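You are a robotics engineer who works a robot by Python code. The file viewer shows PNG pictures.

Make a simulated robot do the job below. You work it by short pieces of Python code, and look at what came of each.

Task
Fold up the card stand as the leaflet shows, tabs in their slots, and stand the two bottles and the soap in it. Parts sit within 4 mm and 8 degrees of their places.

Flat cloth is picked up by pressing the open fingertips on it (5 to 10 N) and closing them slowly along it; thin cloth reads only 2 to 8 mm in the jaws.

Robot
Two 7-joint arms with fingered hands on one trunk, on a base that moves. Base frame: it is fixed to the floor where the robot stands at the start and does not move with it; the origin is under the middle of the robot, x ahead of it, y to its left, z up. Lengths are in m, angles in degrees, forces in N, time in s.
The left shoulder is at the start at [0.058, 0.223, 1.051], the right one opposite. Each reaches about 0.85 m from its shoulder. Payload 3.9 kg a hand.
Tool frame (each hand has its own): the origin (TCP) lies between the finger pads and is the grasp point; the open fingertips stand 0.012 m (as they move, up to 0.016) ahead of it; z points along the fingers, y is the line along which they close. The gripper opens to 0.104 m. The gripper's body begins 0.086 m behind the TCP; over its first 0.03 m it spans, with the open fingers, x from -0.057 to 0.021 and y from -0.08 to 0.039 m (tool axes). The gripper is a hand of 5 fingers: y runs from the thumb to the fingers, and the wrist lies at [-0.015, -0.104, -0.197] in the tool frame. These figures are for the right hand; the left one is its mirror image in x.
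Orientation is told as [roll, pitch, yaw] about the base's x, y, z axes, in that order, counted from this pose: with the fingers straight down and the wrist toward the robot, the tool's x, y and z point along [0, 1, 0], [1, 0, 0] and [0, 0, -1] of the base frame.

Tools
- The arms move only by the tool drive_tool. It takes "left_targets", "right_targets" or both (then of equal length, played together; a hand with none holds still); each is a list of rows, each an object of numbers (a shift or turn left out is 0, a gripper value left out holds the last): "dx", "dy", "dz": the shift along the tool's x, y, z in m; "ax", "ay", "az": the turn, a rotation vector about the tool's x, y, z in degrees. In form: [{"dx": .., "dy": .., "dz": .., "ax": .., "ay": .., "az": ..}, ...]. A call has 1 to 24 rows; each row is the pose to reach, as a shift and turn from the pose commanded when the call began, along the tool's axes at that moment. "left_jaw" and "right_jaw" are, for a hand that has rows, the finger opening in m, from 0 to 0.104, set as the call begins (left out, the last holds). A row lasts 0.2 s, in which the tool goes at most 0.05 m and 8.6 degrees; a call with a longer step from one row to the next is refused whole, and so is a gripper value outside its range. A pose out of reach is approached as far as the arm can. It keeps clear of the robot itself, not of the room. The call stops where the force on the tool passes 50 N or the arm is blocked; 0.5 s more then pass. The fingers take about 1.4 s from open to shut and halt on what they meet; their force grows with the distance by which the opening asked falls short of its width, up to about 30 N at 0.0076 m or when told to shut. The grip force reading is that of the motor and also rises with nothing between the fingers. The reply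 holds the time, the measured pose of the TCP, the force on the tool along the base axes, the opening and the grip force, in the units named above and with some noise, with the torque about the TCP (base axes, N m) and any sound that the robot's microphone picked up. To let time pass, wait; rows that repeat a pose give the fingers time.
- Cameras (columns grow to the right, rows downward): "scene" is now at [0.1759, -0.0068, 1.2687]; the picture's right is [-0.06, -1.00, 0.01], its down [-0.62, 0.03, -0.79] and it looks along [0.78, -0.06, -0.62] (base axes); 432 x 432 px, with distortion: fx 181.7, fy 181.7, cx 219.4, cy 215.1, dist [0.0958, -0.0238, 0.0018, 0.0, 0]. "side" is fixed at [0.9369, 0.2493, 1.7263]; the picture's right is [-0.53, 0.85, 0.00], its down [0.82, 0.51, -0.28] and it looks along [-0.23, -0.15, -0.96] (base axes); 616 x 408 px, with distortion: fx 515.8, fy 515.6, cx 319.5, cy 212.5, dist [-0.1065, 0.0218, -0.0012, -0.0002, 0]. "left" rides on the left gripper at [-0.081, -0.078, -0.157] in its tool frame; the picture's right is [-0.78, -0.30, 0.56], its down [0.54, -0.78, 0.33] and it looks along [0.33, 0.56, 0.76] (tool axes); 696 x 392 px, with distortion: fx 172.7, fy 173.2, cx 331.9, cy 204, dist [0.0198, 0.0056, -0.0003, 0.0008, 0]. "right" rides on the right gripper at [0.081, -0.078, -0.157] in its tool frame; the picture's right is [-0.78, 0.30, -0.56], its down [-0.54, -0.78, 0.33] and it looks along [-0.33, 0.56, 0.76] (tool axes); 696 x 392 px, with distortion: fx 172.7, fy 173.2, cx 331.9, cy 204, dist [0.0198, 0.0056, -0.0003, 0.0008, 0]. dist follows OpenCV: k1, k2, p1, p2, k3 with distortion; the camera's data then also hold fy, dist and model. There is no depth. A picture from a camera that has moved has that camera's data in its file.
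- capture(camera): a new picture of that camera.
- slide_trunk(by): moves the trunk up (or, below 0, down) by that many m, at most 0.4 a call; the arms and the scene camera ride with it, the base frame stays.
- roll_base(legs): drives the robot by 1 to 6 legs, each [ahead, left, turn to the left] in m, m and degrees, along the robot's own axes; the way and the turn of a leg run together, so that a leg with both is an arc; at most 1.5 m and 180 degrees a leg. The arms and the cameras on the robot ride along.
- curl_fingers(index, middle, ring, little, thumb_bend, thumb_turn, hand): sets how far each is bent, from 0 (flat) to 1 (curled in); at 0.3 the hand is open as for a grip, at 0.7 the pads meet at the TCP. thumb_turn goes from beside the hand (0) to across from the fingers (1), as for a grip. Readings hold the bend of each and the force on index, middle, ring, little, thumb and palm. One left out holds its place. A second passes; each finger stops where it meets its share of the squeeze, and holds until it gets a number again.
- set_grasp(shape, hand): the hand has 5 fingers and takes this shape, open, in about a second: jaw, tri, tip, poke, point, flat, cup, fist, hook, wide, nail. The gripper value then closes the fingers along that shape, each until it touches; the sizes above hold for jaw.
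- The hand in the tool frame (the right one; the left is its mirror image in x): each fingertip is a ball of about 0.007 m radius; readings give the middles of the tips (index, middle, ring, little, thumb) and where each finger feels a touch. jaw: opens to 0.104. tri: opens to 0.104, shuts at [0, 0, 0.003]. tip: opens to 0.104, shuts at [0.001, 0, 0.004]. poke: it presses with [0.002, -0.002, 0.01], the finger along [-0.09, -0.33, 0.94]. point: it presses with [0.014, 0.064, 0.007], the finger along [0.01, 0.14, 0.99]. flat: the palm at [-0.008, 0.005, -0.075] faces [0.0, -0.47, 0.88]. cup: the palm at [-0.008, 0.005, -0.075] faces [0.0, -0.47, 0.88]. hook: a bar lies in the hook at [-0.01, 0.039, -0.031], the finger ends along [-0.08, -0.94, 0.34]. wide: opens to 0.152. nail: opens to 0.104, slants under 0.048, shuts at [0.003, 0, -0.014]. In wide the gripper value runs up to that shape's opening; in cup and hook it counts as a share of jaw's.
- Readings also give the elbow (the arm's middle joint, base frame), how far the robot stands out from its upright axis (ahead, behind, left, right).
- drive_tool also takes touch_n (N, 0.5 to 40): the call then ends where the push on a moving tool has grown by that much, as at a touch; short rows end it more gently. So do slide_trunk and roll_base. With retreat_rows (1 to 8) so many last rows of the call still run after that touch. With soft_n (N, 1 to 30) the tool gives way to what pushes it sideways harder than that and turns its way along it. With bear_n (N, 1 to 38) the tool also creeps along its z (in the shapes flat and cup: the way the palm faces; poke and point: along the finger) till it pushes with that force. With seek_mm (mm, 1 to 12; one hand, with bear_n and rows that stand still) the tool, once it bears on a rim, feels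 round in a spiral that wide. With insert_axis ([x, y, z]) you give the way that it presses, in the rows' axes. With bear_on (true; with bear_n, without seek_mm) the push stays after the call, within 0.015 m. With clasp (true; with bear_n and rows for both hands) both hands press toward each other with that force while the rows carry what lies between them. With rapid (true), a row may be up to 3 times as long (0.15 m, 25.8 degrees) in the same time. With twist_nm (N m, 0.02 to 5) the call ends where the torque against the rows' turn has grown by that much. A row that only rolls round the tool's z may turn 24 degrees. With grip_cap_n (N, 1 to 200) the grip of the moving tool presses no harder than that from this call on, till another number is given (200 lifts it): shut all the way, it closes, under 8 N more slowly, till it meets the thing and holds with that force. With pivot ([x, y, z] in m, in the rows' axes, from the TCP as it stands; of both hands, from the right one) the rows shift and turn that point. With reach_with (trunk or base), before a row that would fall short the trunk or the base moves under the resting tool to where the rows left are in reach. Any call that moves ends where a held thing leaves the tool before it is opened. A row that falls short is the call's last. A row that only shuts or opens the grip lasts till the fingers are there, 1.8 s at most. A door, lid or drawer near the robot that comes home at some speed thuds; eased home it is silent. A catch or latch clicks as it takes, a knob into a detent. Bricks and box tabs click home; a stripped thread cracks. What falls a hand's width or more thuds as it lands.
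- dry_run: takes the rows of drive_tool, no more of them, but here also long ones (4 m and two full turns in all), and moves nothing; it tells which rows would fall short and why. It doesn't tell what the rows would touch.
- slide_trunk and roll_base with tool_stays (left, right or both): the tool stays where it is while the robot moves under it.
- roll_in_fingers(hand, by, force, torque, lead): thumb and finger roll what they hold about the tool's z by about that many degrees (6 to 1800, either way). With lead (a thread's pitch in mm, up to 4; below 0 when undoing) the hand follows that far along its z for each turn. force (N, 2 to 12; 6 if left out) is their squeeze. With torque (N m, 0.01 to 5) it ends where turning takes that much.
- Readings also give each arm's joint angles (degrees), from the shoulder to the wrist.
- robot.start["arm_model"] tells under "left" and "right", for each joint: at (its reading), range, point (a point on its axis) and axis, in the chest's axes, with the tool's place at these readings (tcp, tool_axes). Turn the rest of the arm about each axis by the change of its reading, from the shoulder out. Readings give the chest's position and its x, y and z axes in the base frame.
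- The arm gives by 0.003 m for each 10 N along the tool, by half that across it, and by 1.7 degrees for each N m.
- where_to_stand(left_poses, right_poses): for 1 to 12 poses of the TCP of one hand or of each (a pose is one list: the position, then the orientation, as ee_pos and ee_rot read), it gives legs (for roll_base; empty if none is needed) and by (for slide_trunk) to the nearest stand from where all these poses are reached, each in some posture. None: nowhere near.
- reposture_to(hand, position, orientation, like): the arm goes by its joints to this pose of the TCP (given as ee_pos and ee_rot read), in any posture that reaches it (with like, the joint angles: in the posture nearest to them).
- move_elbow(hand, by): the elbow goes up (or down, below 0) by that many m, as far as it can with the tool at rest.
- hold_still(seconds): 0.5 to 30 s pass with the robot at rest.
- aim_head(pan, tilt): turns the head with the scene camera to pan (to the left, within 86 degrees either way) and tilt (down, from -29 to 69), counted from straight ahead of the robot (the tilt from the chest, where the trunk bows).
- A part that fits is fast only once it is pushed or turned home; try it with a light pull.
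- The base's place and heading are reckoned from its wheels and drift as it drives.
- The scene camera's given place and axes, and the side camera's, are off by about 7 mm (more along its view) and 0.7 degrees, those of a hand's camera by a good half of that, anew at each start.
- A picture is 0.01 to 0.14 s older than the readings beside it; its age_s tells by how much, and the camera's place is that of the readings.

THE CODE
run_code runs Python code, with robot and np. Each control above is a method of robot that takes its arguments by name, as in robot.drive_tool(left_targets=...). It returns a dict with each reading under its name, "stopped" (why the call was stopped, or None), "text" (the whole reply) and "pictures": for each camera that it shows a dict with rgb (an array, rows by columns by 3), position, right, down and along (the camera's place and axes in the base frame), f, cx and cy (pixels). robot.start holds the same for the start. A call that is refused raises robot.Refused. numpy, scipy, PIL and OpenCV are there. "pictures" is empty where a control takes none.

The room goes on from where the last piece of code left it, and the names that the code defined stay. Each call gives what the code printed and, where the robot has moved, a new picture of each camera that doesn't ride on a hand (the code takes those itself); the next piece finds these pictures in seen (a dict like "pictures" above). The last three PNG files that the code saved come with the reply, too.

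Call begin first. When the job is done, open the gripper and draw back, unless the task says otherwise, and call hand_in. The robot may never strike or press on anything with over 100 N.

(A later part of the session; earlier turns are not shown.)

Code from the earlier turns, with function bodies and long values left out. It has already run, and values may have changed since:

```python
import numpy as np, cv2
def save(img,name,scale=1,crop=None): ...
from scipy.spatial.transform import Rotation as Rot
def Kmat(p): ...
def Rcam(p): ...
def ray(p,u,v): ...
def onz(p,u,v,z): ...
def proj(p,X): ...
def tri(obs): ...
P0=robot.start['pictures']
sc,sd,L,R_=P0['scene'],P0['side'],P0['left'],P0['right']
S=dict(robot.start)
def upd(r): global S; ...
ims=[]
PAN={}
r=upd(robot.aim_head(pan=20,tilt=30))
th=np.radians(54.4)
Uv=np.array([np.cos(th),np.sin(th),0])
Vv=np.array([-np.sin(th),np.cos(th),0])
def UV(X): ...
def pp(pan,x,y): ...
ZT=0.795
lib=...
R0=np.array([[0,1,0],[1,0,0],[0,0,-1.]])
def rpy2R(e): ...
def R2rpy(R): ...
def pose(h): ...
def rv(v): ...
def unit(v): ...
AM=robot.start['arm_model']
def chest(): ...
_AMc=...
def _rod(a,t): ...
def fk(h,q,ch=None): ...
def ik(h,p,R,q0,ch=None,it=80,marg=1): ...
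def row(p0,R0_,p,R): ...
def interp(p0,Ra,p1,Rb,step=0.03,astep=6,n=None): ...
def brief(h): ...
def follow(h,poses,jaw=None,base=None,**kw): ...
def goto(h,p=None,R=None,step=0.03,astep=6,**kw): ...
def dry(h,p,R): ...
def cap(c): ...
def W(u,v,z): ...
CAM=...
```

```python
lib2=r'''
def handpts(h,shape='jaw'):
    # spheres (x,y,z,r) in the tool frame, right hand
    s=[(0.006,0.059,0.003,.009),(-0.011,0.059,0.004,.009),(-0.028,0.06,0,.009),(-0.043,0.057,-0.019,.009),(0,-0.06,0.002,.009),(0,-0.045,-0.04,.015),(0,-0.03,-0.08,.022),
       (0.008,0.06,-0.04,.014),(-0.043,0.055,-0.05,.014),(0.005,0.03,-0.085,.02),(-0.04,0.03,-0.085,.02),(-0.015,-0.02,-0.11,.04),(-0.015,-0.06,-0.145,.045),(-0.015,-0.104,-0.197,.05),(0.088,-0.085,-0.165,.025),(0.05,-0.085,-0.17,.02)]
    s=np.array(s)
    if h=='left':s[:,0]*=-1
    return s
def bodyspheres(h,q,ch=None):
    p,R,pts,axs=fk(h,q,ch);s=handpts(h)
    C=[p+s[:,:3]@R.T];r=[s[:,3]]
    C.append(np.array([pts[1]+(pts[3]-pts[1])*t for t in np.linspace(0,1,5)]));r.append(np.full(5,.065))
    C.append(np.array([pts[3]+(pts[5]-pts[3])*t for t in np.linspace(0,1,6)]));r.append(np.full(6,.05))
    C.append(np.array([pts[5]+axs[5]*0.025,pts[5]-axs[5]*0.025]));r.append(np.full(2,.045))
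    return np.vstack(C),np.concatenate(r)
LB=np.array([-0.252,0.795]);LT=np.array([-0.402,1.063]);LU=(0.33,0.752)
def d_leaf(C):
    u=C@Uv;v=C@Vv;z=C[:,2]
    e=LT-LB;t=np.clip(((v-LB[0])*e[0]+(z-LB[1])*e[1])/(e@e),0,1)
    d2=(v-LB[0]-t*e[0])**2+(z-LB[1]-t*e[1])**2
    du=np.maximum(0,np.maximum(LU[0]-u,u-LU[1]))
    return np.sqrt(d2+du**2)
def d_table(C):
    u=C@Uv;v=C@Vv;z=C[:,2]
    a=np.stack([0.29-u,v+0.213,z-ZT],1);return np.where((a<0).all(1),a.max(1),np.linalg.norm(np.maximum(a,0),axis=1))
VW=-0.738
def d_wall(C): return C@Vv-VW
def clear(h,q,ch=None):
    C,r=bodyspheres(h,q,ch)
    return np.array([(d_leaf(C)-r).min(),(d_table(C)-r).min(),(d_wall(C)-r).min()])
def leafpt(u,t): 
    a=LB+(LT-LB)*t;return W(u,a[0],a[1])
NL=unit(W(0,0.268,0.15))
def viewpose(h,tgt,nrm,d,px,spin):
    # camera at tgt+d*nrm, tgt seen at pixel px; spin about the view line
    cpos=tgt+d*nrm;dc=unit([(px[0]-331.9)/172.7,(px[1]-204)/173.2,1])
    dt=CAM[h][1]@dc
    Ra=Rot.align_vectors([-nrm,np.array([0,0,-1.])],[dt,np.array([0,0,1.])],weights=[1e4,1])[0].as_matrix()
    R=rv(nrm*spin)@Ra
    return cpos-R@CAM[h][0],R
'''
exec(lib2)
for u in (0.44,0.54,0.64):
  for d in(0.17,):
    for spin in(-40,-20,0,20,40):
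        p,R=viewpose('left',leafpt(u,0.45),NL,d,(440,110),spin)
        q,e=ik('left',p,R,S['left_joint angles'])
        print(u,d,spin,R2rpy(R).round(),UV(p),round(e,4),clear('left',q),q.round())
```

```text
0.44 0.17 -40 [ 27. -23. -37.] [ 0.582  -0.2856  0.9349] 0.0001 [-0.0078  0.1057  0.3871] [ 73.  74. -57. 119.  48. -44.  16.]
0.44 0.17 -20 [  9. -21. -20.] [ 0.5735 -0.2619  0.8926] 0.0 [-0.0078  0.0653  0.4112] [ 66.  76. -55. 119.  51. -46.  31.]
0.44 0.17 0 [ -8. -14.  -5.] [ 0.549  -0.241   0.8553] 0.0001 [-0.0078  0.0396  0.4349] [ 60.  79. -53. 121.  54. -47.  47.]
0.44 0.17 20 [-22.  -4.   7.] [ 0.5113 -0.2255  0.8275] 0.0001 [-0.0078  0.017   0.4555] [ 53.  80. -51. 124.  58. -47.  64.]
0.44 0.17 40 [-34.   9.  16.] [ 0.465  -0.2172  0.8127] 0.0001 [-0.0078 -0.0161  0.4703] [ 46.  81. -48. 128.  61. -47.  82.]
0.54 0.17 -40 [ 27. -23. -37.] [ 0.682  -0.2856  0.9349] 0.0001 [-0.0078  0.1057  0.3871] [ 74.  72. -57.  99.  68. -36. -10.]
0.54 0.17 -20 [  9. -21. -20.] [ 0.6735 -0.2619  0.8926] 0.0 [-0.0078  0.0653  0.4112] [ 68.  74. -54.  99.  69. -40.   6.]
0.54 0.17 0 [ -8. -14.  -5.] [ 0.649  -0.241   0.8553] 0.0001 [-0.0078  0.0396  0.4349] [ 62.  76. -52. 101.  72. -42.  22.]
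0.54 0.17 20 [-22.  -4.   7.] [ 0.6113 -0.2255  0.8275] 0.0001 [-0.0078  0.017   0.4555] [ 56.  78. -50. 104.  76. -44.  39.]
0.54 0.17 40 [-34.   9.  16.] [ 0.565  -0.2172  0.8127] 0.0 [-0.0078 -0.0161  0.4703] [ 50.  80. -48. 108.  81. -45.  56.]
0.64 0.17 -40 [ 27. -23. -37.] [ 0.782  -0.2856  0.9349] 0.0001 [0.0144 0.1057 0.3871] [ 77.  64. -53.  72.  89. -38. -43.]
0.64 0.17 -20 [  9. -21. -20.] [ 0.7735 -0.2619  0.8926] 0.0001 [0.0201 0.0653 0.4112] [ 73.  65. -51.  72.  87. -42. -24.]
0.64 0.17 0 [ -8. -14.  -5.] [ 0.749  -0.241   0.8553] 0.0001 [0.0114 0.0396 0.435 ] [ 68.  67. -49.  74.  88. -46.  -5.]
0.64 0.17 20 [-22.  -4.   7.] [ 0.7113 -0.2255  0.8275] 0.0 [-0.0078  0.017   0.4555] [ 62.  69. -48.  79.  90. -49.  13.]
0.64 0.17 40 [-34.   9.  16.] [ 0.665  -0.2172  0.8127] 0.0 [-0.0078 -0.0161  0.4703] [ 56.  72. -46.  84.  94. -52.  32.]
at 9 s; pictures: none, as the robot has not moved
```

```python
res=[]
for u in (0.54,):
  for d in(0.17,0.2):
   for px in[(440,90),(480,110),(520,140),(500,180)]:
    for spin in(-60,-40,-20,0,20,40,60):
        p,R=viewpose('left',leafpt(u,0.45),NL,d,px,spin)
        q,e=ik('left',p,R,S['left_joint angles'])
        c=clear('left',q)
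        if e<1e-3 and c.min()>0.025: print(u,d,px,spin,R2rpy(R).round(),UV(p),round(e,4),c,q.round())
```

```text
0.54 0.2 (440, 90) -60 [ 47. -18. -51.] [ 0.6826 -0.2735  0.9916] 0.0 [0.0255 0.1679 0.3999] [ 80.  76. -58. 104.  65. -36. -23.]
0.54 0.2 (440, 90) -40 [ 29. -20. -35.] [ 0.689  -0.2484  0.9467] 0.0 [0.0255 0.1221 0.4233] [ 74.  77. -55. 102.  67. -41.  -9.]
0.54 0.2 (440, 90) -20 [ 10. -17. -19.] [ 0.6774 -0.2237  0.9026] 0.0002 [0.0255 0.0891 0.4486] [ 68.  79. -52. 102.  71. -44.   5.]
0.54 0.2 (440, 90) 0 [ -6. -10.  -5.] [ 0.6492 -0.2025  0.8647] 0.0 [0.0255 0.0663 0.4729] [ 62.  81. -51. 103.  76. -47.  20.]
0.54 0.2 (480, 110) -60 [ 41. -29. -46.] [ 0.6845 -0.2718  0.995 ] 0.0 [0.0366 0.1602 0.4041] [ 76.  78. -57. 104.  63. -26. -11.]
0.54 0.2 (480, 110) -40 [ 21. -30. -26.] [ 0.6915 -0.2463  0.9494] 0.0 [0.0366 0.1154 0.4289] [ 70.  80. -54. 104.  61. -31.   7.]
0.54 0.2 (480, 110) -20 [  3. -24.  -8.] [ 0.6803 -0.2212  0.9045] 0.0 [0.0366 0.0832 0.4561] [ 64.  82. -53. 105.  62. -36.  25.]
0.54 0.2 (480, 110) 0 [-12. -14.   7.] [ 0.6521 -0.1994  0.8657] 0.0 [0.0366 0.069  0.4825] [ 59.  85. -52. 108.  66. -40.  41.]
0.54 0.2 (480, 110) 20 [-24.  -1.  18.] [ 0.6103 -0.1837  0.8376] 0.0001 [0.0366 0.0262 0.5049] [ 54.  87. -51. 112.  71. -43.  57.]
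0.54 0.2 (520, 140) -60 [ 31. -41. -37.] [ 0.6886 -0.2666  0.9926] 0.0001 [0.0494 0.1481 0.4141] [ 71.  81. -57. 104.  51. -16.  13.]
0.54 0.2 (520, 140) -40 [  9. -37. -13.] [ 0.6938 -0.2406  0.9461] 0.0001 [0.0494 0.1051 0.4409] [ 64.  83. -54. 106.  45. -23.  36.]
0.54 0.2 (520, 140) -20 [ -9. -28.   7.] [ 0.6805 -0.2152  0.9008] 0.0 [0.0494 0.075  0.4701] [ 60.  85. -53. 109.  46. -31.  54.]
0.54 0.2 (520, 140) 0 [-21. -15.  21.] [ 0.6502 -0.1937  0.8623] 0.0001 [0.0494 0.0622 0.4982] [ 56.  88. -53. 113.  50. -37.  69.]
0.54 0.2 (520, 140) 20 [-29.   1.  32.] [ 0.6066 -0.1784  0.8351] 0.0001 [0.0494 0.0269 0.5217] [ 52.  89. -52. 117.  58. -43.  83.]
0.54 0.2 (500, 180) -60 [ 27. -45. -41.] [ 0.6707 -0.2859  0.9941] 0.0002 [0.038  0.1464 0.3982] [ 79.  80. -67. 101.  85.  -8. -16.]
0.54 0.2 (500, 180) -40 [  3. -43. -15.] [ 0.6806 -0.2626  0.9524] 0.0001 [0.038  0.1062 0.4218] [ 64.  82. -55. 103.  51. -14.  33.]
0.54 0.2 (500, 180) -20 [-16. -33.   7.] [ 0.6736 -0.2389  0.9102] 0.0001 [0.038  0.0721 0.4488] [ 57.  84. -52. 107.  41. -21.  61.]
0.54 0.2 (500, 180) 0 [-29. -20.  22.] [ 0.6505 -0.2179  0.8726] 0.0 [0.038  0.0514 0.476 ] [ 53.  87. -52. 112.  41. -28.  81.]
0.54 0.2 (500, 180) 20 [-36.  -4.  34.] [ 0.614  -0.202   0.8442] 0.0 [0.038  0.0297 0.5002] [ 50.  88. -52. 117.  46. -36.  96.]
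at 9 s; pictures: none, as the robot has not moved
```

```python
def path(h,wps,step=0.03,astep=6):
    p0,Ra=pose(h);out=[]
    for p,R in wps:
        p=p0 if p is None else np.array(p,float);R=Ra if R is None else R
        out+=interp(p0,Ra,p,R,step,astep);p0,Ra=p,R
    return out
def check(h,ps,q=None,ch=None,verbose=True):
    q=S[h+'_joint angles'] if q is None else q;cm=np.ones(3)*9;em=0
    for p,R in ps:
        q,e=ik(h,p,R,q,ch,marg=0);cm=np.minimum(cm,clear(h,q,ch));em=max(em,e)
    if verbose:print('check',h,'err',round(em,4),'clear leaf/table/wall',cm,'q',q.round())
    return em,cm,q
p,R=viewpose('left',leafpt(0.54,0.45),NL,0.2,(520,140),-20)
ps=path('left',[(W(0.45,-0.17,0.97),None),(W(0.66,-0.15,0.93),R),(p,R)])
em,cm,q=check('left',ps)
if em<0.003 and cm.min()>0.025:
    follow('left',ps);brief('left')
    pl=cap('left');save(pl['rgb'],'a.png',2.2)
```

```text
check left err 0.0002 clear leaf/table/wall [0.0437 0.0751 0.4275] q [ 64.  86. -57. 109.  46. -30.  55.]
left t 13.4 UV [ 0.6827 -0.2166  0.9006] rot [-9.0, -28.0, 6.2] F [0.2, 0.6, 0.9] w 0.1037 ff 0.0 [0.0, 0.0, 0.0, 0.0, 0.0, 0.0] q [75.4, 86.1, -69.3, 108.8, 46.0, -29.5, 55.0] elb [0.504  0.2396 1.0386] stop None
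at 13 s; pictures: scene, side, a.png
```

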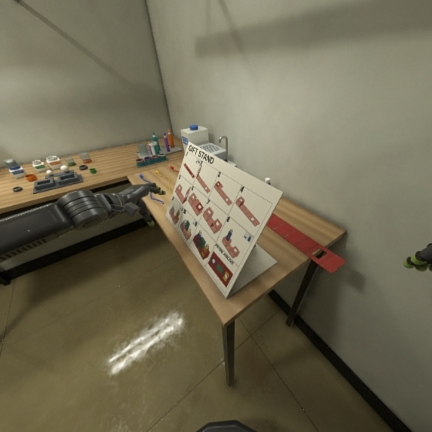

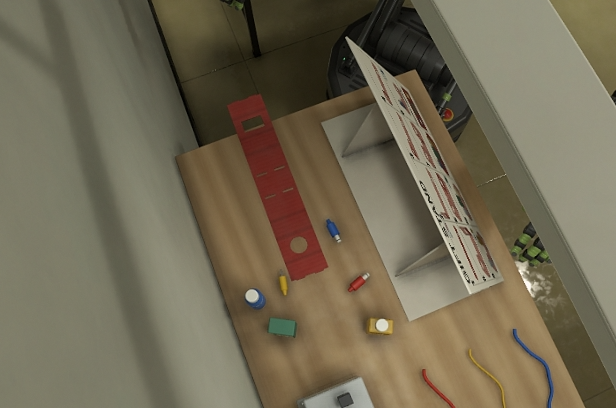

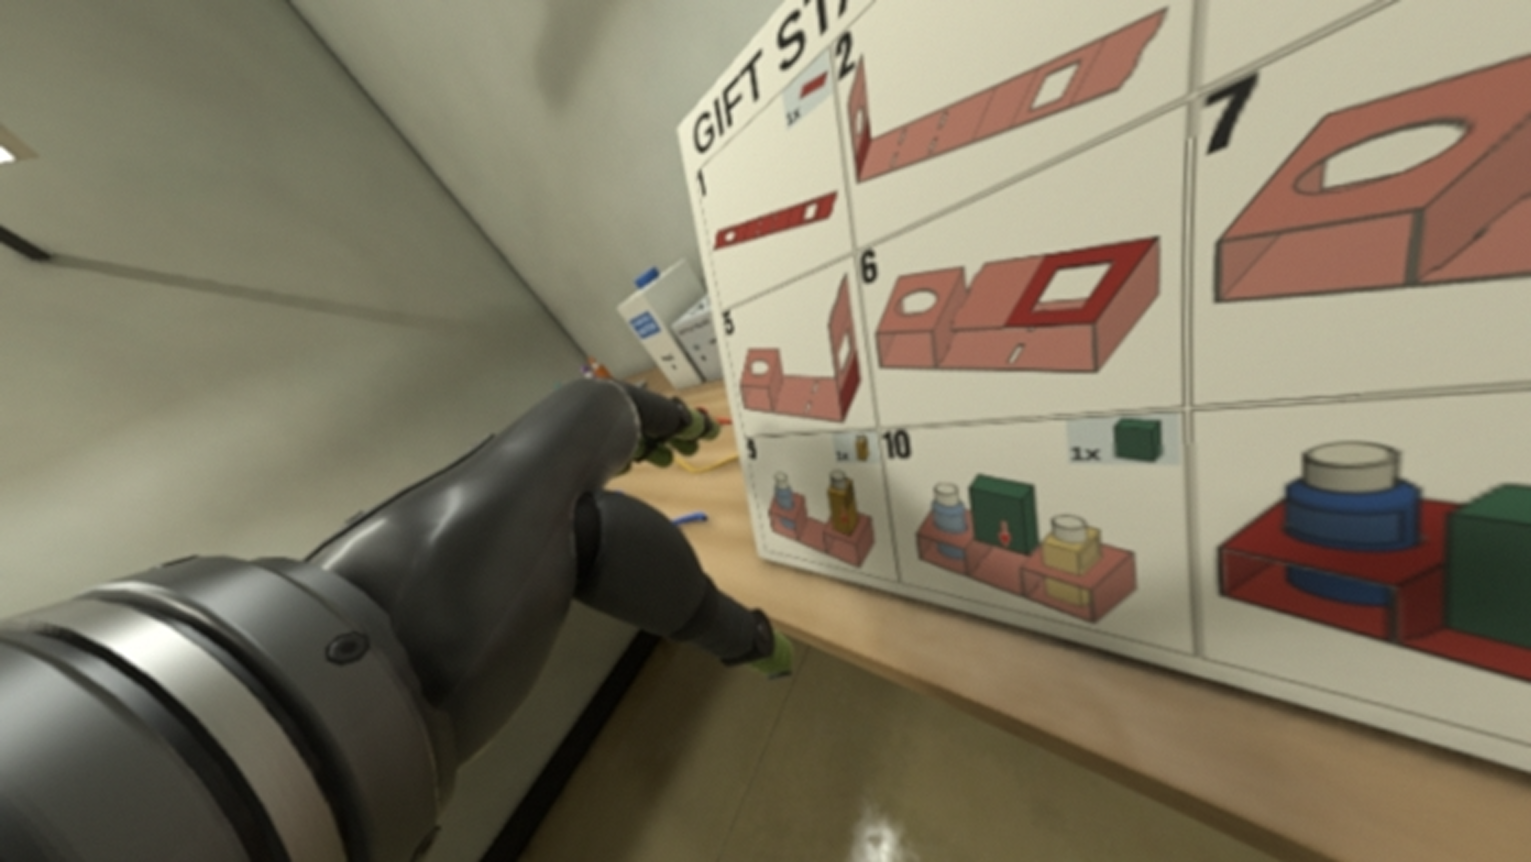

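```python
def rectify(p,O,ex,ey,wx,wy,res=0.0003):
    nx,ny=int(wx/res),int(wy/res)
    gx,gy=np.meshgrid(np.arange(nx)*res,np.arange(ny)*res)
    X=O+gx[...,None]*ex+gy[...,None]*ey
    c=(X-p['position'])@Rcam(p);z=np.maximum(c[...,2],1e-3)
    x=c[...,0]/z;y=c[...,1]/z;r2=x*x+y*y;k1,k2,p1,p2,k3=p['dist']
    f=1+k1*r2+k2*r2**2+k3*r2**3
    xd=x*f+2*p1*x*y+p2*(r2+2*x*x);yd=y*f+p1*(r2+2*y*y)+2*p2*x*y
    mu=(p['f']*xd+p['cx']).astype(np.float32);mv=(p['fy']*yd+p['cy']).astype(np.float32)
    bad=(c[...,2]<0.01)|(r2>6);mu[bad]=-10
    return cv2.remap(p['rgb'],mu,mv,cv2.INTER_CUBIC)
def rleaf(p): return rectify(p,leafpt(0.76,1.0),-Uv,unit(leafpt(0,0)-leafpt(0,1)),0.44,0.32)
LV=[pl]
for (u,t) in[(0.60,0.75),(0.40,0.75),(0.38,0.38)]:
    p,R=viewpose('left',leafpt(u,t),NL,0.2,(520,140),-20)
    ps=path('left',[(p,R)]);em,cm,q=check('left',ps)
    if em<0.003 and cm.min()>0.025:
        follow('left',ps);LV.append(cap('left'))
for n,p in zip('abc',LV[1:]):save(rleaf(p),n+'.png')
```

```text
check left err 0.0001 clear leaf/table/wall [0.0483 0.0898 0.4252] q [ 87.  74. -65.  90.  66. -40.  30.]
check left err 0.0001 clear leaf/table/wall [0.0494 0.147  0.4252] q [ 87.  77. -65. 131.  42. -63.  70.]
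check left err 0.0001 clear leaf/table/wall [0.0494 0.0648 0.4385] q [ 71.  89. -74. 140.  16. -51.  88.]
at 18 s; pictures: scene, side, a.png, b.png, c.png
```

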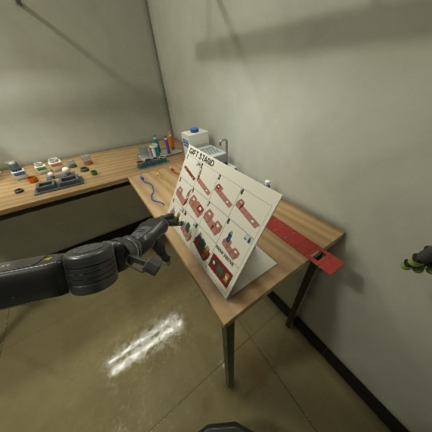

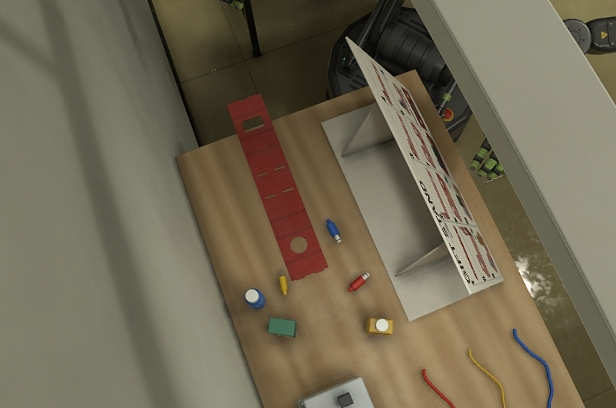

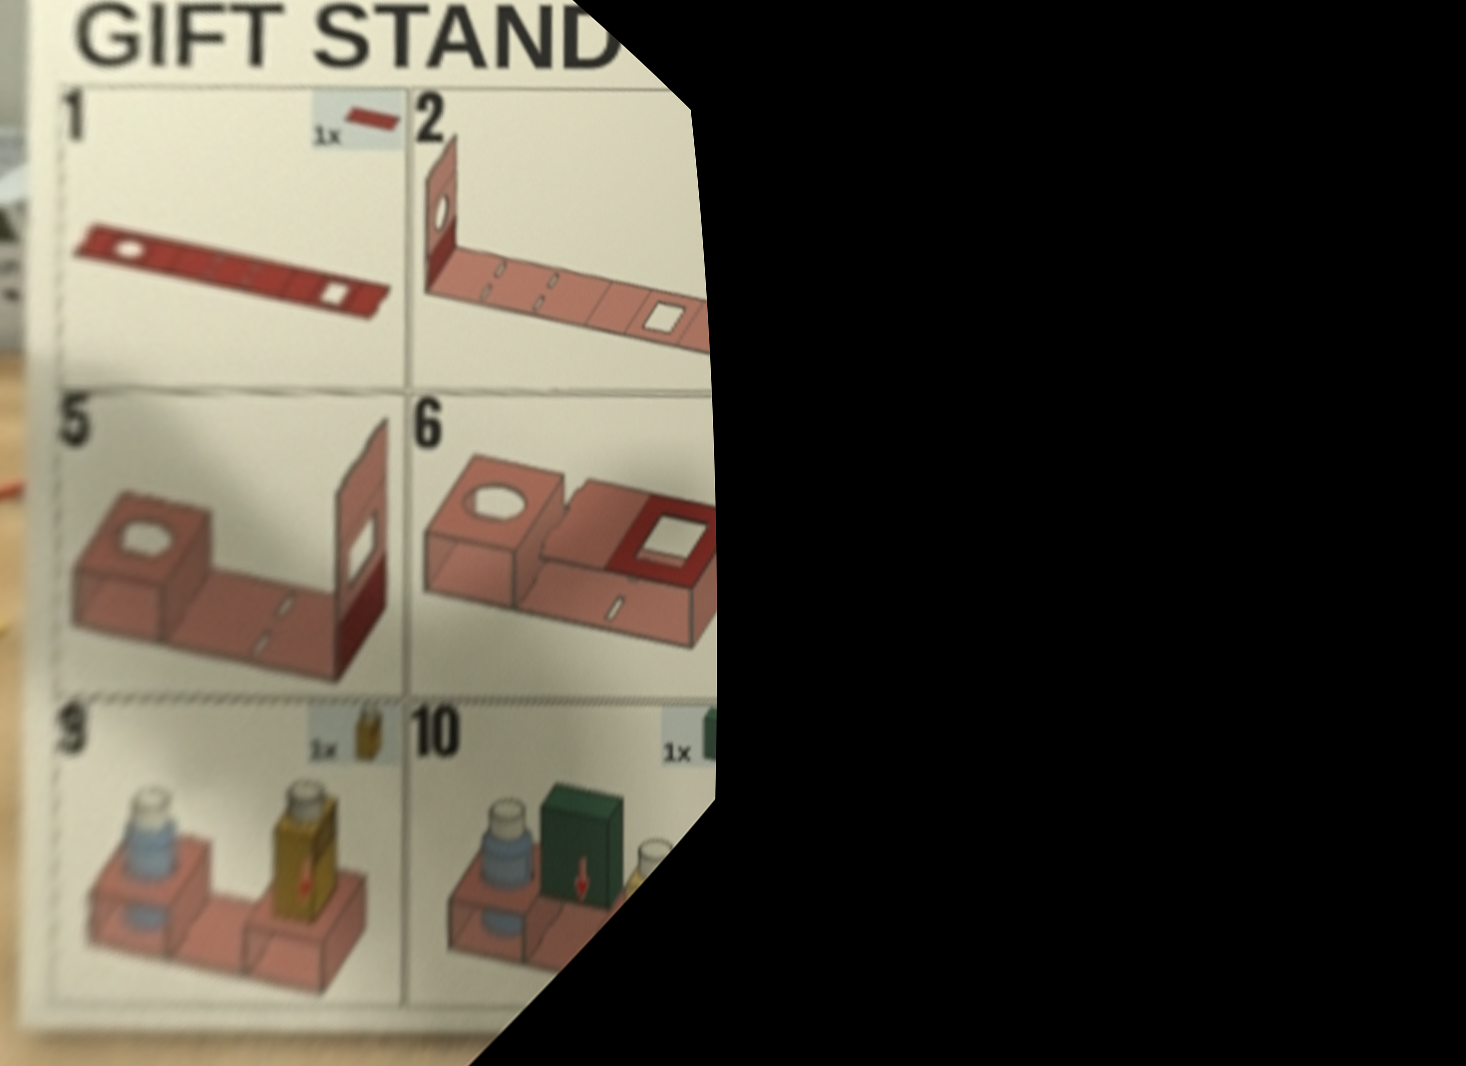

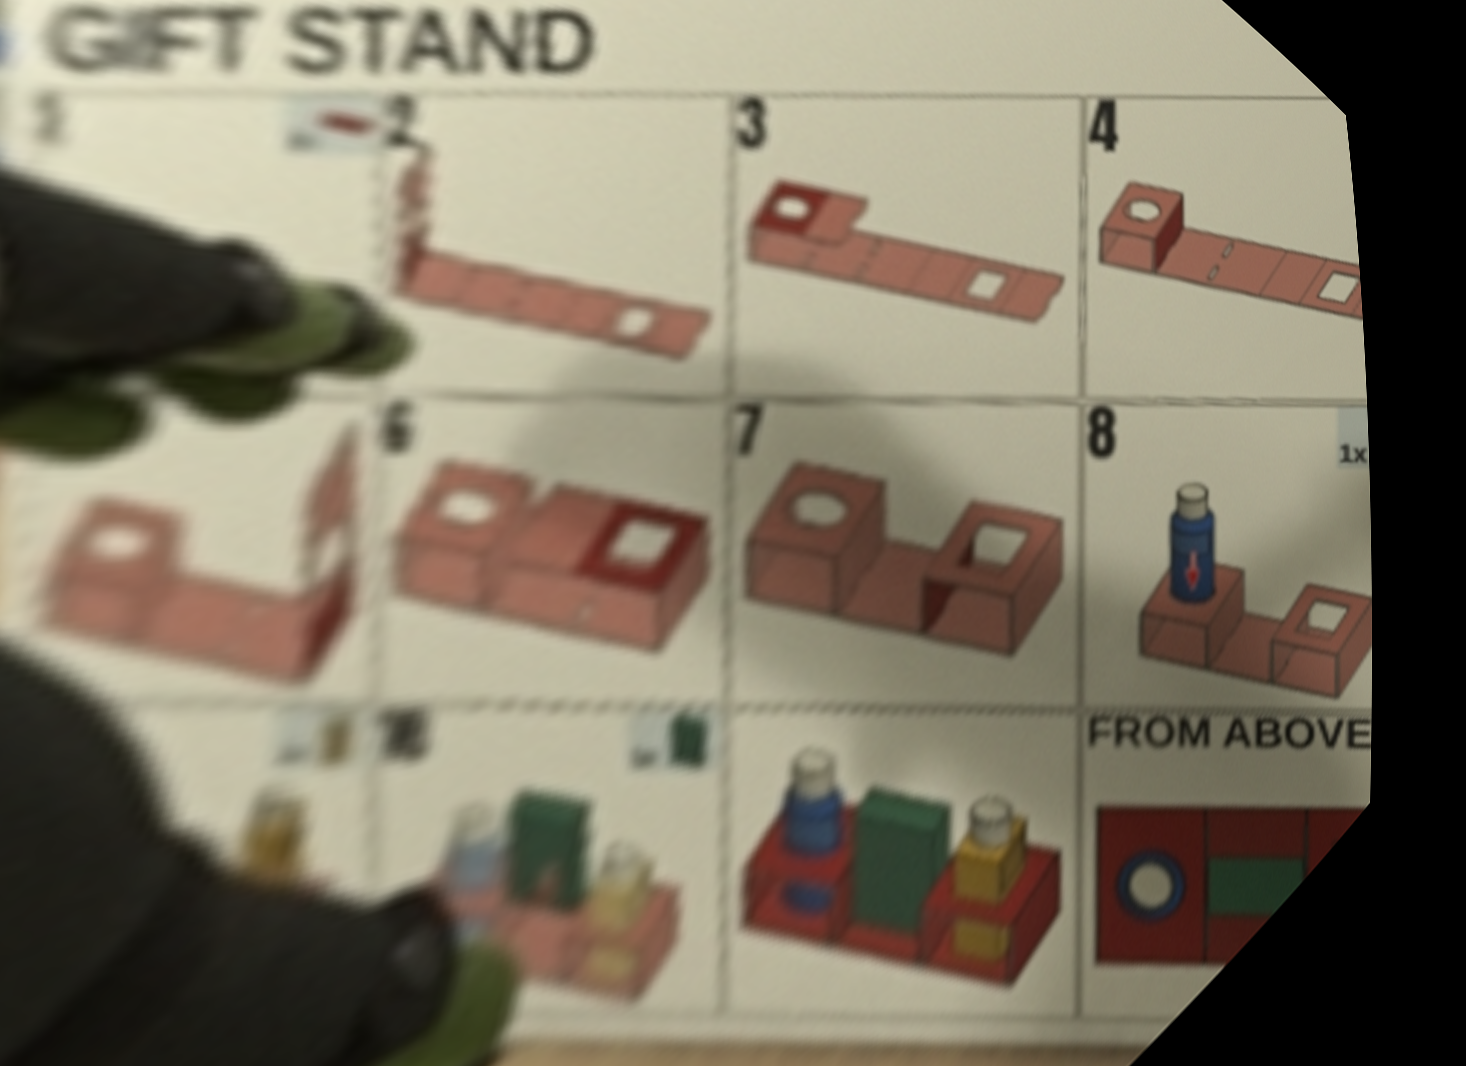

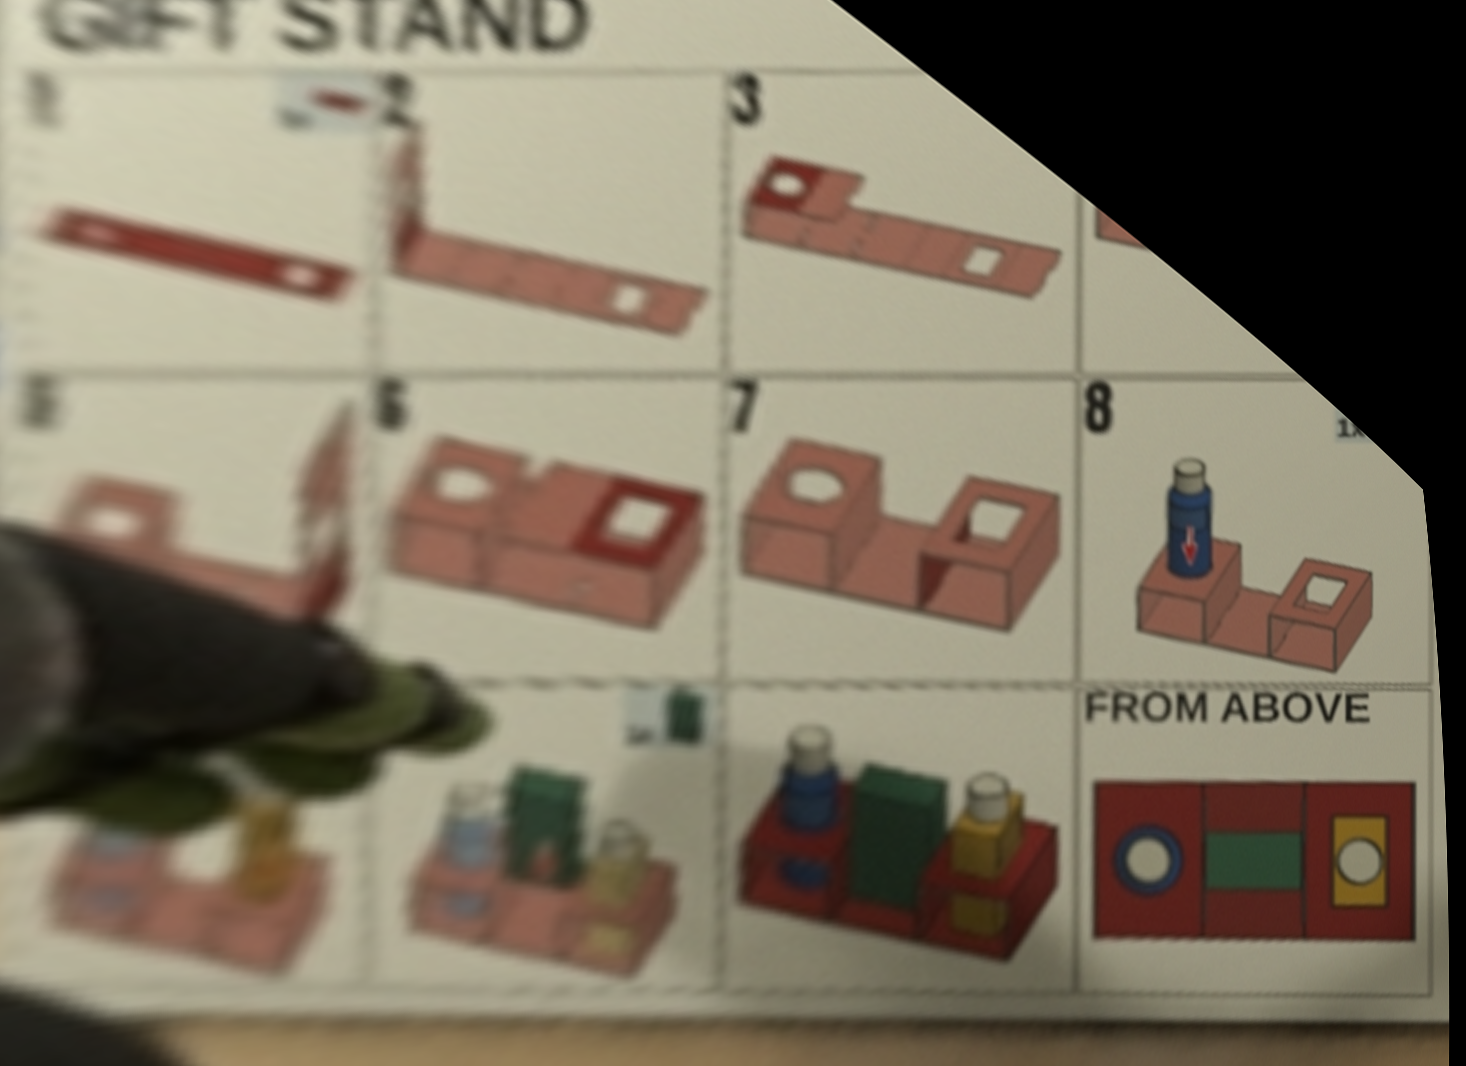

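```python
for u in (0.28,0.42,0.55):
  for d in(0.2,):
   for px in[(224,90),(184,110),(144,140),(260,70)]:
    for spin in range(-180,180,30):
        tgt=W(u,-0.57,ZT);n=unit(W(-0.25,0.05,1))
        p,R=viewpose('right',tgt,n,d,px,spin)
        q,e=ik('right',p,R,S['right_joint angles'])
        c=clear('right',q)
        if e<1e-3 and c.min()>0.02: print(u,d,px,spin,R2rpy(R).round(),UV(p),round(e,4),c,q.round())
```

```text
0.28 0.2 (224, 90) -120 [ -22.   54. -112.] [ 0.2462 -0.4176  0.8579] 0.0 [0.0865 0.0646 0.1455] [  73.   29.  -52.   95.   88. -103.  157.]
0.28 0.2 (224, 90) -90 [-13.  49. -76.] [ 0.1759 -0.4463  0.8418] 0.0001 [0.152  0.1175 0.1432] [  76.   35.  -57.   94.   87. -111.  123.]
0.28 0.2 (224, 90) -60 [-11.  42. -45.] [ 0.1285 -0.5071  0.833 ] 0.0001 [0.1694 0.1464 0.105 ] [  80.   37.  -61.   87.   78. -114.   84.]
0.28 0.2 (224, 90) -30 [-13.  35. -18.] [ 0.1168 -0.5838  0.8339] 0.0001 [0.1664 0.1261 0.0548] [  86.   34.  -67.   76.   66. -109.   46.]
0.28 0.2 (224, 90) 120 [-47.  37. 111.] [ 0.3944 -0.6255  0.9054] 0.0001 [0.0859 0.061  0.0619] [ 97.  13. -78.  57.  77. -61. -97.]
0.28 0.2 (224, 90) 150 [-48.  44. 139.] [ 0.4061 -0.5487  0.9045] 0.0 [0.0604 0.0549 0.1362] [  97.   18.  -81.   70.   88.  -60. -121.]
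0.28 0.2 (184, 110) -150 [ -37.   44. -160.] [ 0.3196 -0.4255  0.8802] 0.0001 [0.0732 0.0312 0.1441] [ 127.   18. -129.   85.  152.  -53.  171.]
0.28 0.2 (184, 110) -120 [ -27.   44. -124.] [ 0.2437 -0.4148  0.8607] 0.0002 [0.0887 0.0779 0.1449] [  80.   28.  -60.   92.   94. -105.  170.]
0.28 0.2 (184, 110) -90 [-18.  41. -89.] [ 0.1724 -0.4447  0.8444] 0.0001 [0.1431 0.1097 0.148 ] [  83.   35.  -66.   94.   91. -112.  137.]
0.28 0.2 (184, 110) -60 [-14.  34. -57.] [ 0.1247 -0.5071  0.8356] 0.0001 [0.1689 0.155  0.1273] [  85.   38.  -69.   91.   79. -114.   99.]
0.28 0.2 (184, 110) -30 [-15.  27. -29.] [ 0.1134 -0.5854  0.8367] 0.0 [0.1661 0.1434 0.0598] [  85.   36.  -66.   83.   61. -110.   59.]
0.28 0.2 (184, 110) 120 [-45.  25. 107.] [ 0.3965 -0.6251  0.9094] 0.0001 [0.1109 0.0748 0.0595] [ 95.  13. -72.  53.  82. -61. -94.]
0.28 0.2 (184, 110) 150 [-47.  32. 135.] [ 0.4078 -0.5469  0.9083] 0.0 [0.0813 0.0675 0.131 ] [  95.   16.  -74.   63.   93.  -64. -119.]
0.28 0.2 (144, 140) -180 [-43.  27. 159.] [ 0.3842 -0.4766  0.9027] 0.0 [0.0406 0.0665 0.1403] [  92.   16.  -70.   66.  104.  -78. -135.]
0.28 0.2 (144, 140) -120 [ -29.   34. -136.] [ 0.2481 -0.4112  0.8654] 0.0 [0.0848 0.0844 0.1442] [ 115.   26. -110.   87.  129.  -80.  171.]
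0.28 0.2 (144, 140) -90 [ -21.   32. -102.] [ 0.1745 -0.4389  0.8484] 0.0001 [0.1174 0.0989 0.1472] [  90.   32.  -75.   93.   97. -111.  153.]
0.28 0.2 (144, 140) -60 [-16.  26. -70.] [ 0.1237 -0.5006  0.8388] 0.0001 [0.1474 0.1429 0.1502] [  92.   38.  -80.   94.   83. -114.  117.]
0.28 0.2 (144, 140) -30 [-15.  19. -41.] [ 0.1093 -0.5798  0.8391] 0.0001 [0.1661 0.1655 0.0742] [  84.   37.  -67.   89.   57. -114.   76.]
0.28 0.2 (144, 140) 120 [-42.  13. 100.] [ 0.3958 -0.6313  0.9134] 0.0001 [0.139  0.0904 0.0544] [ 94.  14. -68.  50.  86. -59. -89.]
0.28 0.2 (144, 140) 150 [-45.  20. 129.] [ 0.4102 -0.5521  0.913 ] 0.0 [0.0924 0.0833 0.1062] [  93.   13.  -68.   56.   97.  -67. -114.]
0.28 0.2 (260, 70) -180 [-46.  62. 173.] [ 0.3843 -0.4829  0.8971] 0.0 [0.06   0.0382 0.1469] [  56.  -22.    1.   87.   15. -111.  171.]
0.28 0.2 (260, 70) -150 [ -32.   65. -145.] [ 0.328  -0.4312  0.8805] 0.0001 [0.0863 0.0205 0.1451] [  59.    9.  -28.   95.   61. -106.  171.]
0.28 0.2 (260, 70) -120 [ -16.   63. -101.] [ 0.2539 -0.4156  0.8612] 0.0 [0.0804 0.0467 0.1456] [  68.   29.  -46.   97.   86. -100.  147.]
0.28 0.2 (260, 70) -90 [ -7.  57. -64.] [ 0.1817 -0.4404  0.8444] 0.0 [0.1509 0.1083 0.1285] [  72.   35.  -52.   93.   89. -108.  113.]
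0.28 0.2 (260, 70) -60 [ -6.  50. -35.] [ 0.1307 -0.499   0.8346] 0.0 [0.1701 0.1332 0.0858] [  79.   36.  -60.   83.   83. -113.   74.]
0.28 0.2 (260, 70) -30 [-11.  43.  -9.] [ 0.1147 -0.5755  0.8344] 0.0 [0.167  0.1189 0.0514] [  87.   32.  -67.   69.   72. -111.   35.]
0.28 0.2 (260, 70) 120 [-50.  48. 111.] [ 0.3915 -0.6335  0.9065] 0.0001 [0.066  0.0546 0.0599] [ 98.  14. -83.  60.  70. -60. -96.]
0.28 0.2 (260, 70) 150 [-52.  55. 139.] [ 0.4075 -0.5569  0.9066] 0.0 [0.0485 0.0507 0.1364] [ 100.   19.  -89.   75.   81.  -54. -120.]
0.42 0.2 (184, 110) -60 [-14.  34. -57.] [ 0.2647 -0.5071  0.8356] 0.0 [0.0758 0.0289 0.1276] [  90.   12.  -69.   58.   70. -112.   92.]
0.42 0.2 (144, 140) -120 [ -29.   34. -136.] [ 0.3881 -0.4112  0.8654] 0.0 [0.0239 0.0236 0.1442] [  92.   -3.  -67.   45.   92. -106.  168.]
0.42 0.2 (144, 140) -60 [-16.  26. -70.] [ 0.2637 -0.5006  0.8388] 0.0 [0.049  0.0442 0.1502] [  94.   11.  -78.   61.   75. -113.  109.]
0.42 0.2 (144, 140) -30 [-15.  19. -41.] [ 0.2493 -0.5798  0.8391] 0.0 [0.0846 0.0367 0.0742] [  90.   12.  -70.   56.   52. -108.   70.]
at 18 s; pictures: none, as the robot has not moved
```

```python
n=unit(W(-0.25,0.05,1))
p,R=viewpose('right',W(0.28,-0.57,ZT+0.01),n,0.2,(144,140),-30)
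ps=path('right',[(p,R)]);em,cm,q=check('right',ps)
CV=[]
if em<0.005 and cm.min()>0.025:
    follow('right',ps);brief('right');CV.append(cap('right'));save(CV[-1]['rgb'],'a.png',2.2)
    p,R=viewpose('right',W(0.42,-0.57,ZT+0.025),n,0.2,(144,140),-30)
    ps=path('right',[(p,R)]);em,cm,q=check('right',ps)
    if em<0.005 and cm.min()>0.025:
        follow('right',ps);brief('right');CV.append(cap('right'));save(CV[-1]['rgb'],'b.png',2.2)
```

```text
check right err 0.0 clear leaf/table/wall [0.1248 0.169  0.0742] q [  85.   37.  -66.   89.   57. -115.   75.]
right t 20.5 UV [ 0.108  -0.5797  0.8499] rot [-14.2, 19.0, -40.9] F [0.0, 0.0, 0.0] w 0.1037 ff 0.0 [0.0, 0.0, 0.1, 0.0, 0.0, 0.1] q [99.8, 40.5, -86.9, 90.7, 71.2, -104.6, 81.3] elb [-0.156  -0.5015  1.054 ] stop None
check right err 0.0001 clear leaf/table/wall [0.0841 0.0522 0.0742] q [ 102.   13.  -88.   57.   70. -103.   75.]
right t 22.0 UV [ 0.2493 -0.5795  0.8633] rot [-14.7, 19.3, -40.9] F [-0.1, 0.4, -0.4] w 0.1036 ff 0.1 [0.0, 0.1, 0.1, 0.1, 0.1, 0.0] q [101.3, 13.6, -87.0, 57.3, 69.8, -103.5, 74.7] elb [-0.0063 -0.4711  1.063 ] stop None
at 22 s; pictures: scene, side, a.png, b.png
```

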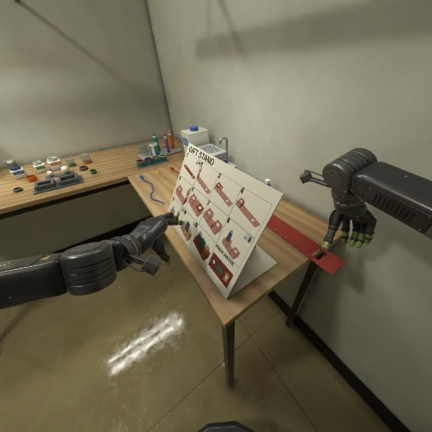

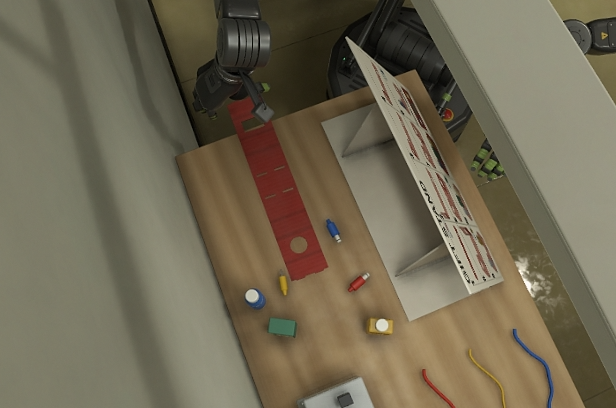

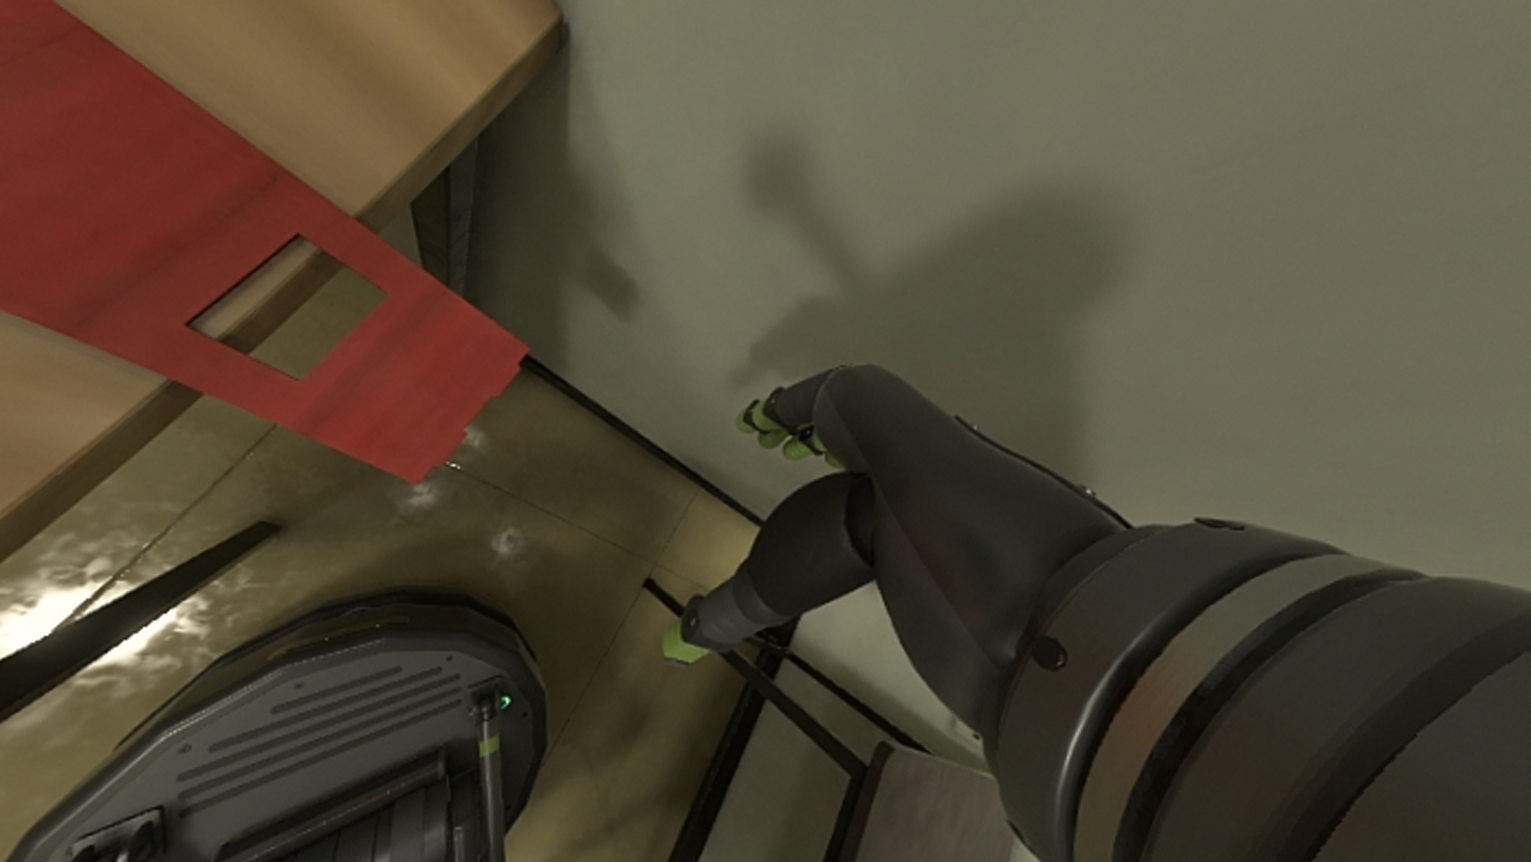

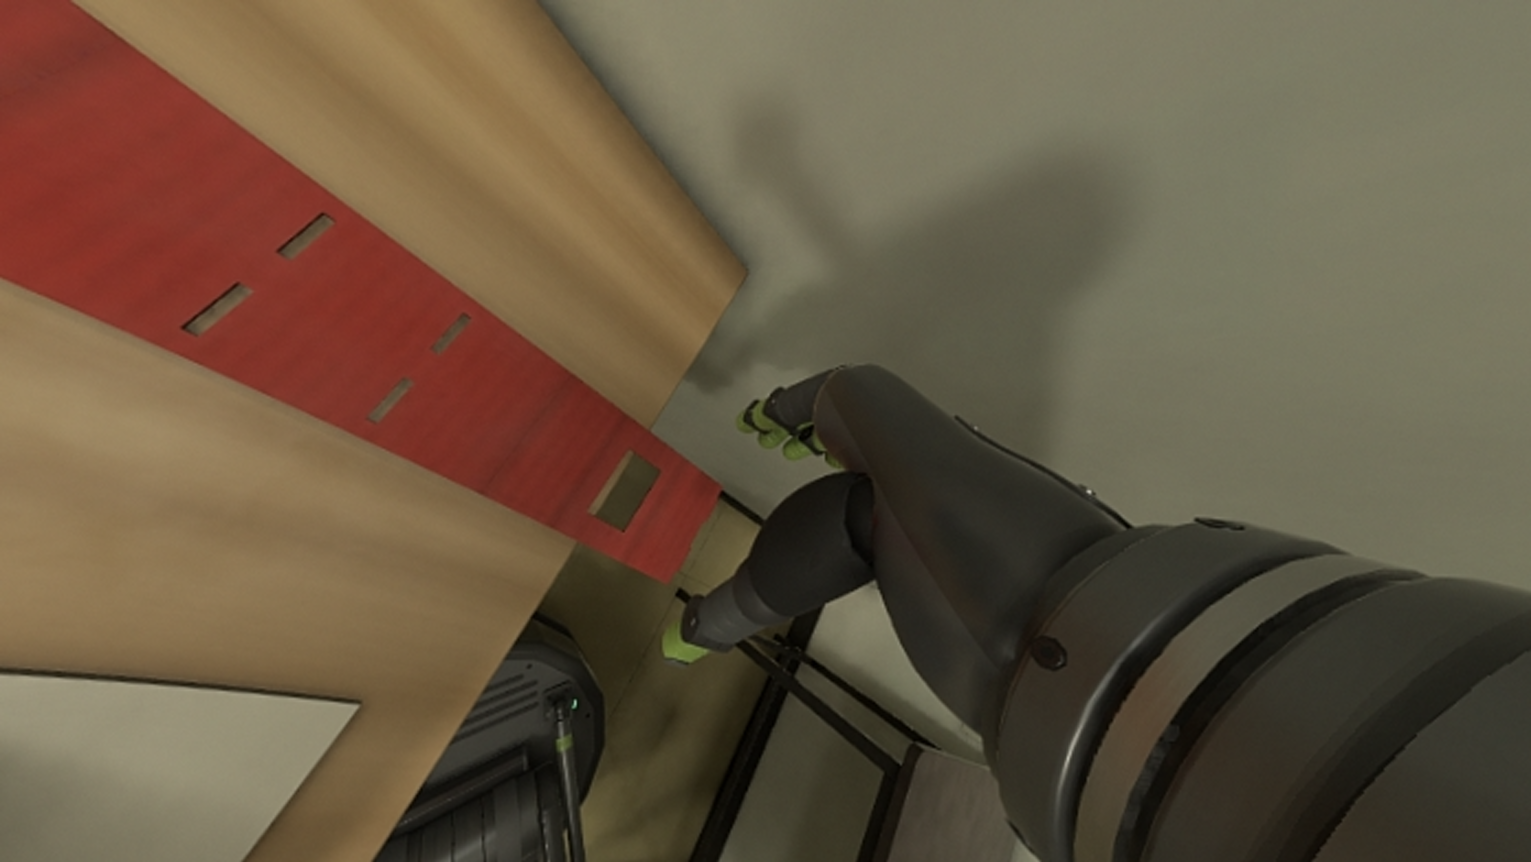

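```python
a,b=CV
for n,pa,pb in[('corner wall side',(529,348),(722,487)),('corner near',(417,484),(670,583)),('hole1',(299,234),(632,450)),('hole2',(388,295),(660,470)),('hole3',(298,379),(623,531)),('hole4',(186,324),(588,512)),('tablecorner',(561,10),(748,271))]:
    X,e=tri([(a,pa[0]/2.2-.27,pa[1]/2.2-.27),(b,pb[0]/2.2-.27,pb[1]/2.2-.27)]);print(n,UV(X),e)
def rtop(p,u0,u1,v0,v1,z,res=0.0002):
    # picture right = +U, picture down = -V
    return rectify(p,W(u0,v1,z),Uv,-Vv,u1-u0,v1-v0,res)
def grid(im,u0,v1,res,step=0.01):
    im=im.copy();h,w=im.shape[:2]
    for k in range(int(np.ceil(u0/step)),int((u0+w*res)/step)+1):
        x=int(round((k*step-u0)/res));cv2.line(im,(x,0),(x,12),(255,255,0),1)
        if k%2==0:cv2.putText(im,'%d'%round(k*step*1000),(x-12,26),0,.4,(255,255,0),1)
    for k in range(int(np.ceil((v1-h*res)/step)),int(np.floor(v1/step))+1):
        y=int(round((v1-k*step)/res));cv2.line(im,(0,y),(12,y),(255,255,0),1)
        if k%2==0:cv2.putText(im,'%d'%round(k*step*1000),(14,y+4),0,.4,(255,255,0),1)
    return im
i1=grid(rtop(a,0.2,0.52,-0.63,-0.51,0.796),0.2,-0.51,0.0002);i2=grid(rtop(b,0.2,0.52,-0.63,-0.51,0.796),0.2,-0.51,0.0002)
save(np.vstack([i1,i2]),'a.png')
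save(grid(rtop(sd,0.2,0.8,-0.75,-0.42,0.796,0.0004),0.2,-0.42,0.0004),'b.png')
```

```text
corner wall side [ 0.2202 -0.6039  0.8028] [0.0002 0.0002]
corner near [ 0.2218 -0.5333  0.8047] [0.0009 0.0009]
hole1 [ 0.2904 -0.5904  0.8053] [0.0005 0.0005]
hole2 [ 0.2663 -0.5902  0.8006] [0.0007 0.0007]
hole3 [ 0.2674 -0.5488  0.8021] [0.0003 0.0003]
hole4 [ 0.292  -0.5495  0.8032] [0.0003 0.0003]
tablecorner [ 0.2865 -0.7367  0.8022] [0.0002 0.0002]
at 22 s; pictures: a.png, b.png
```

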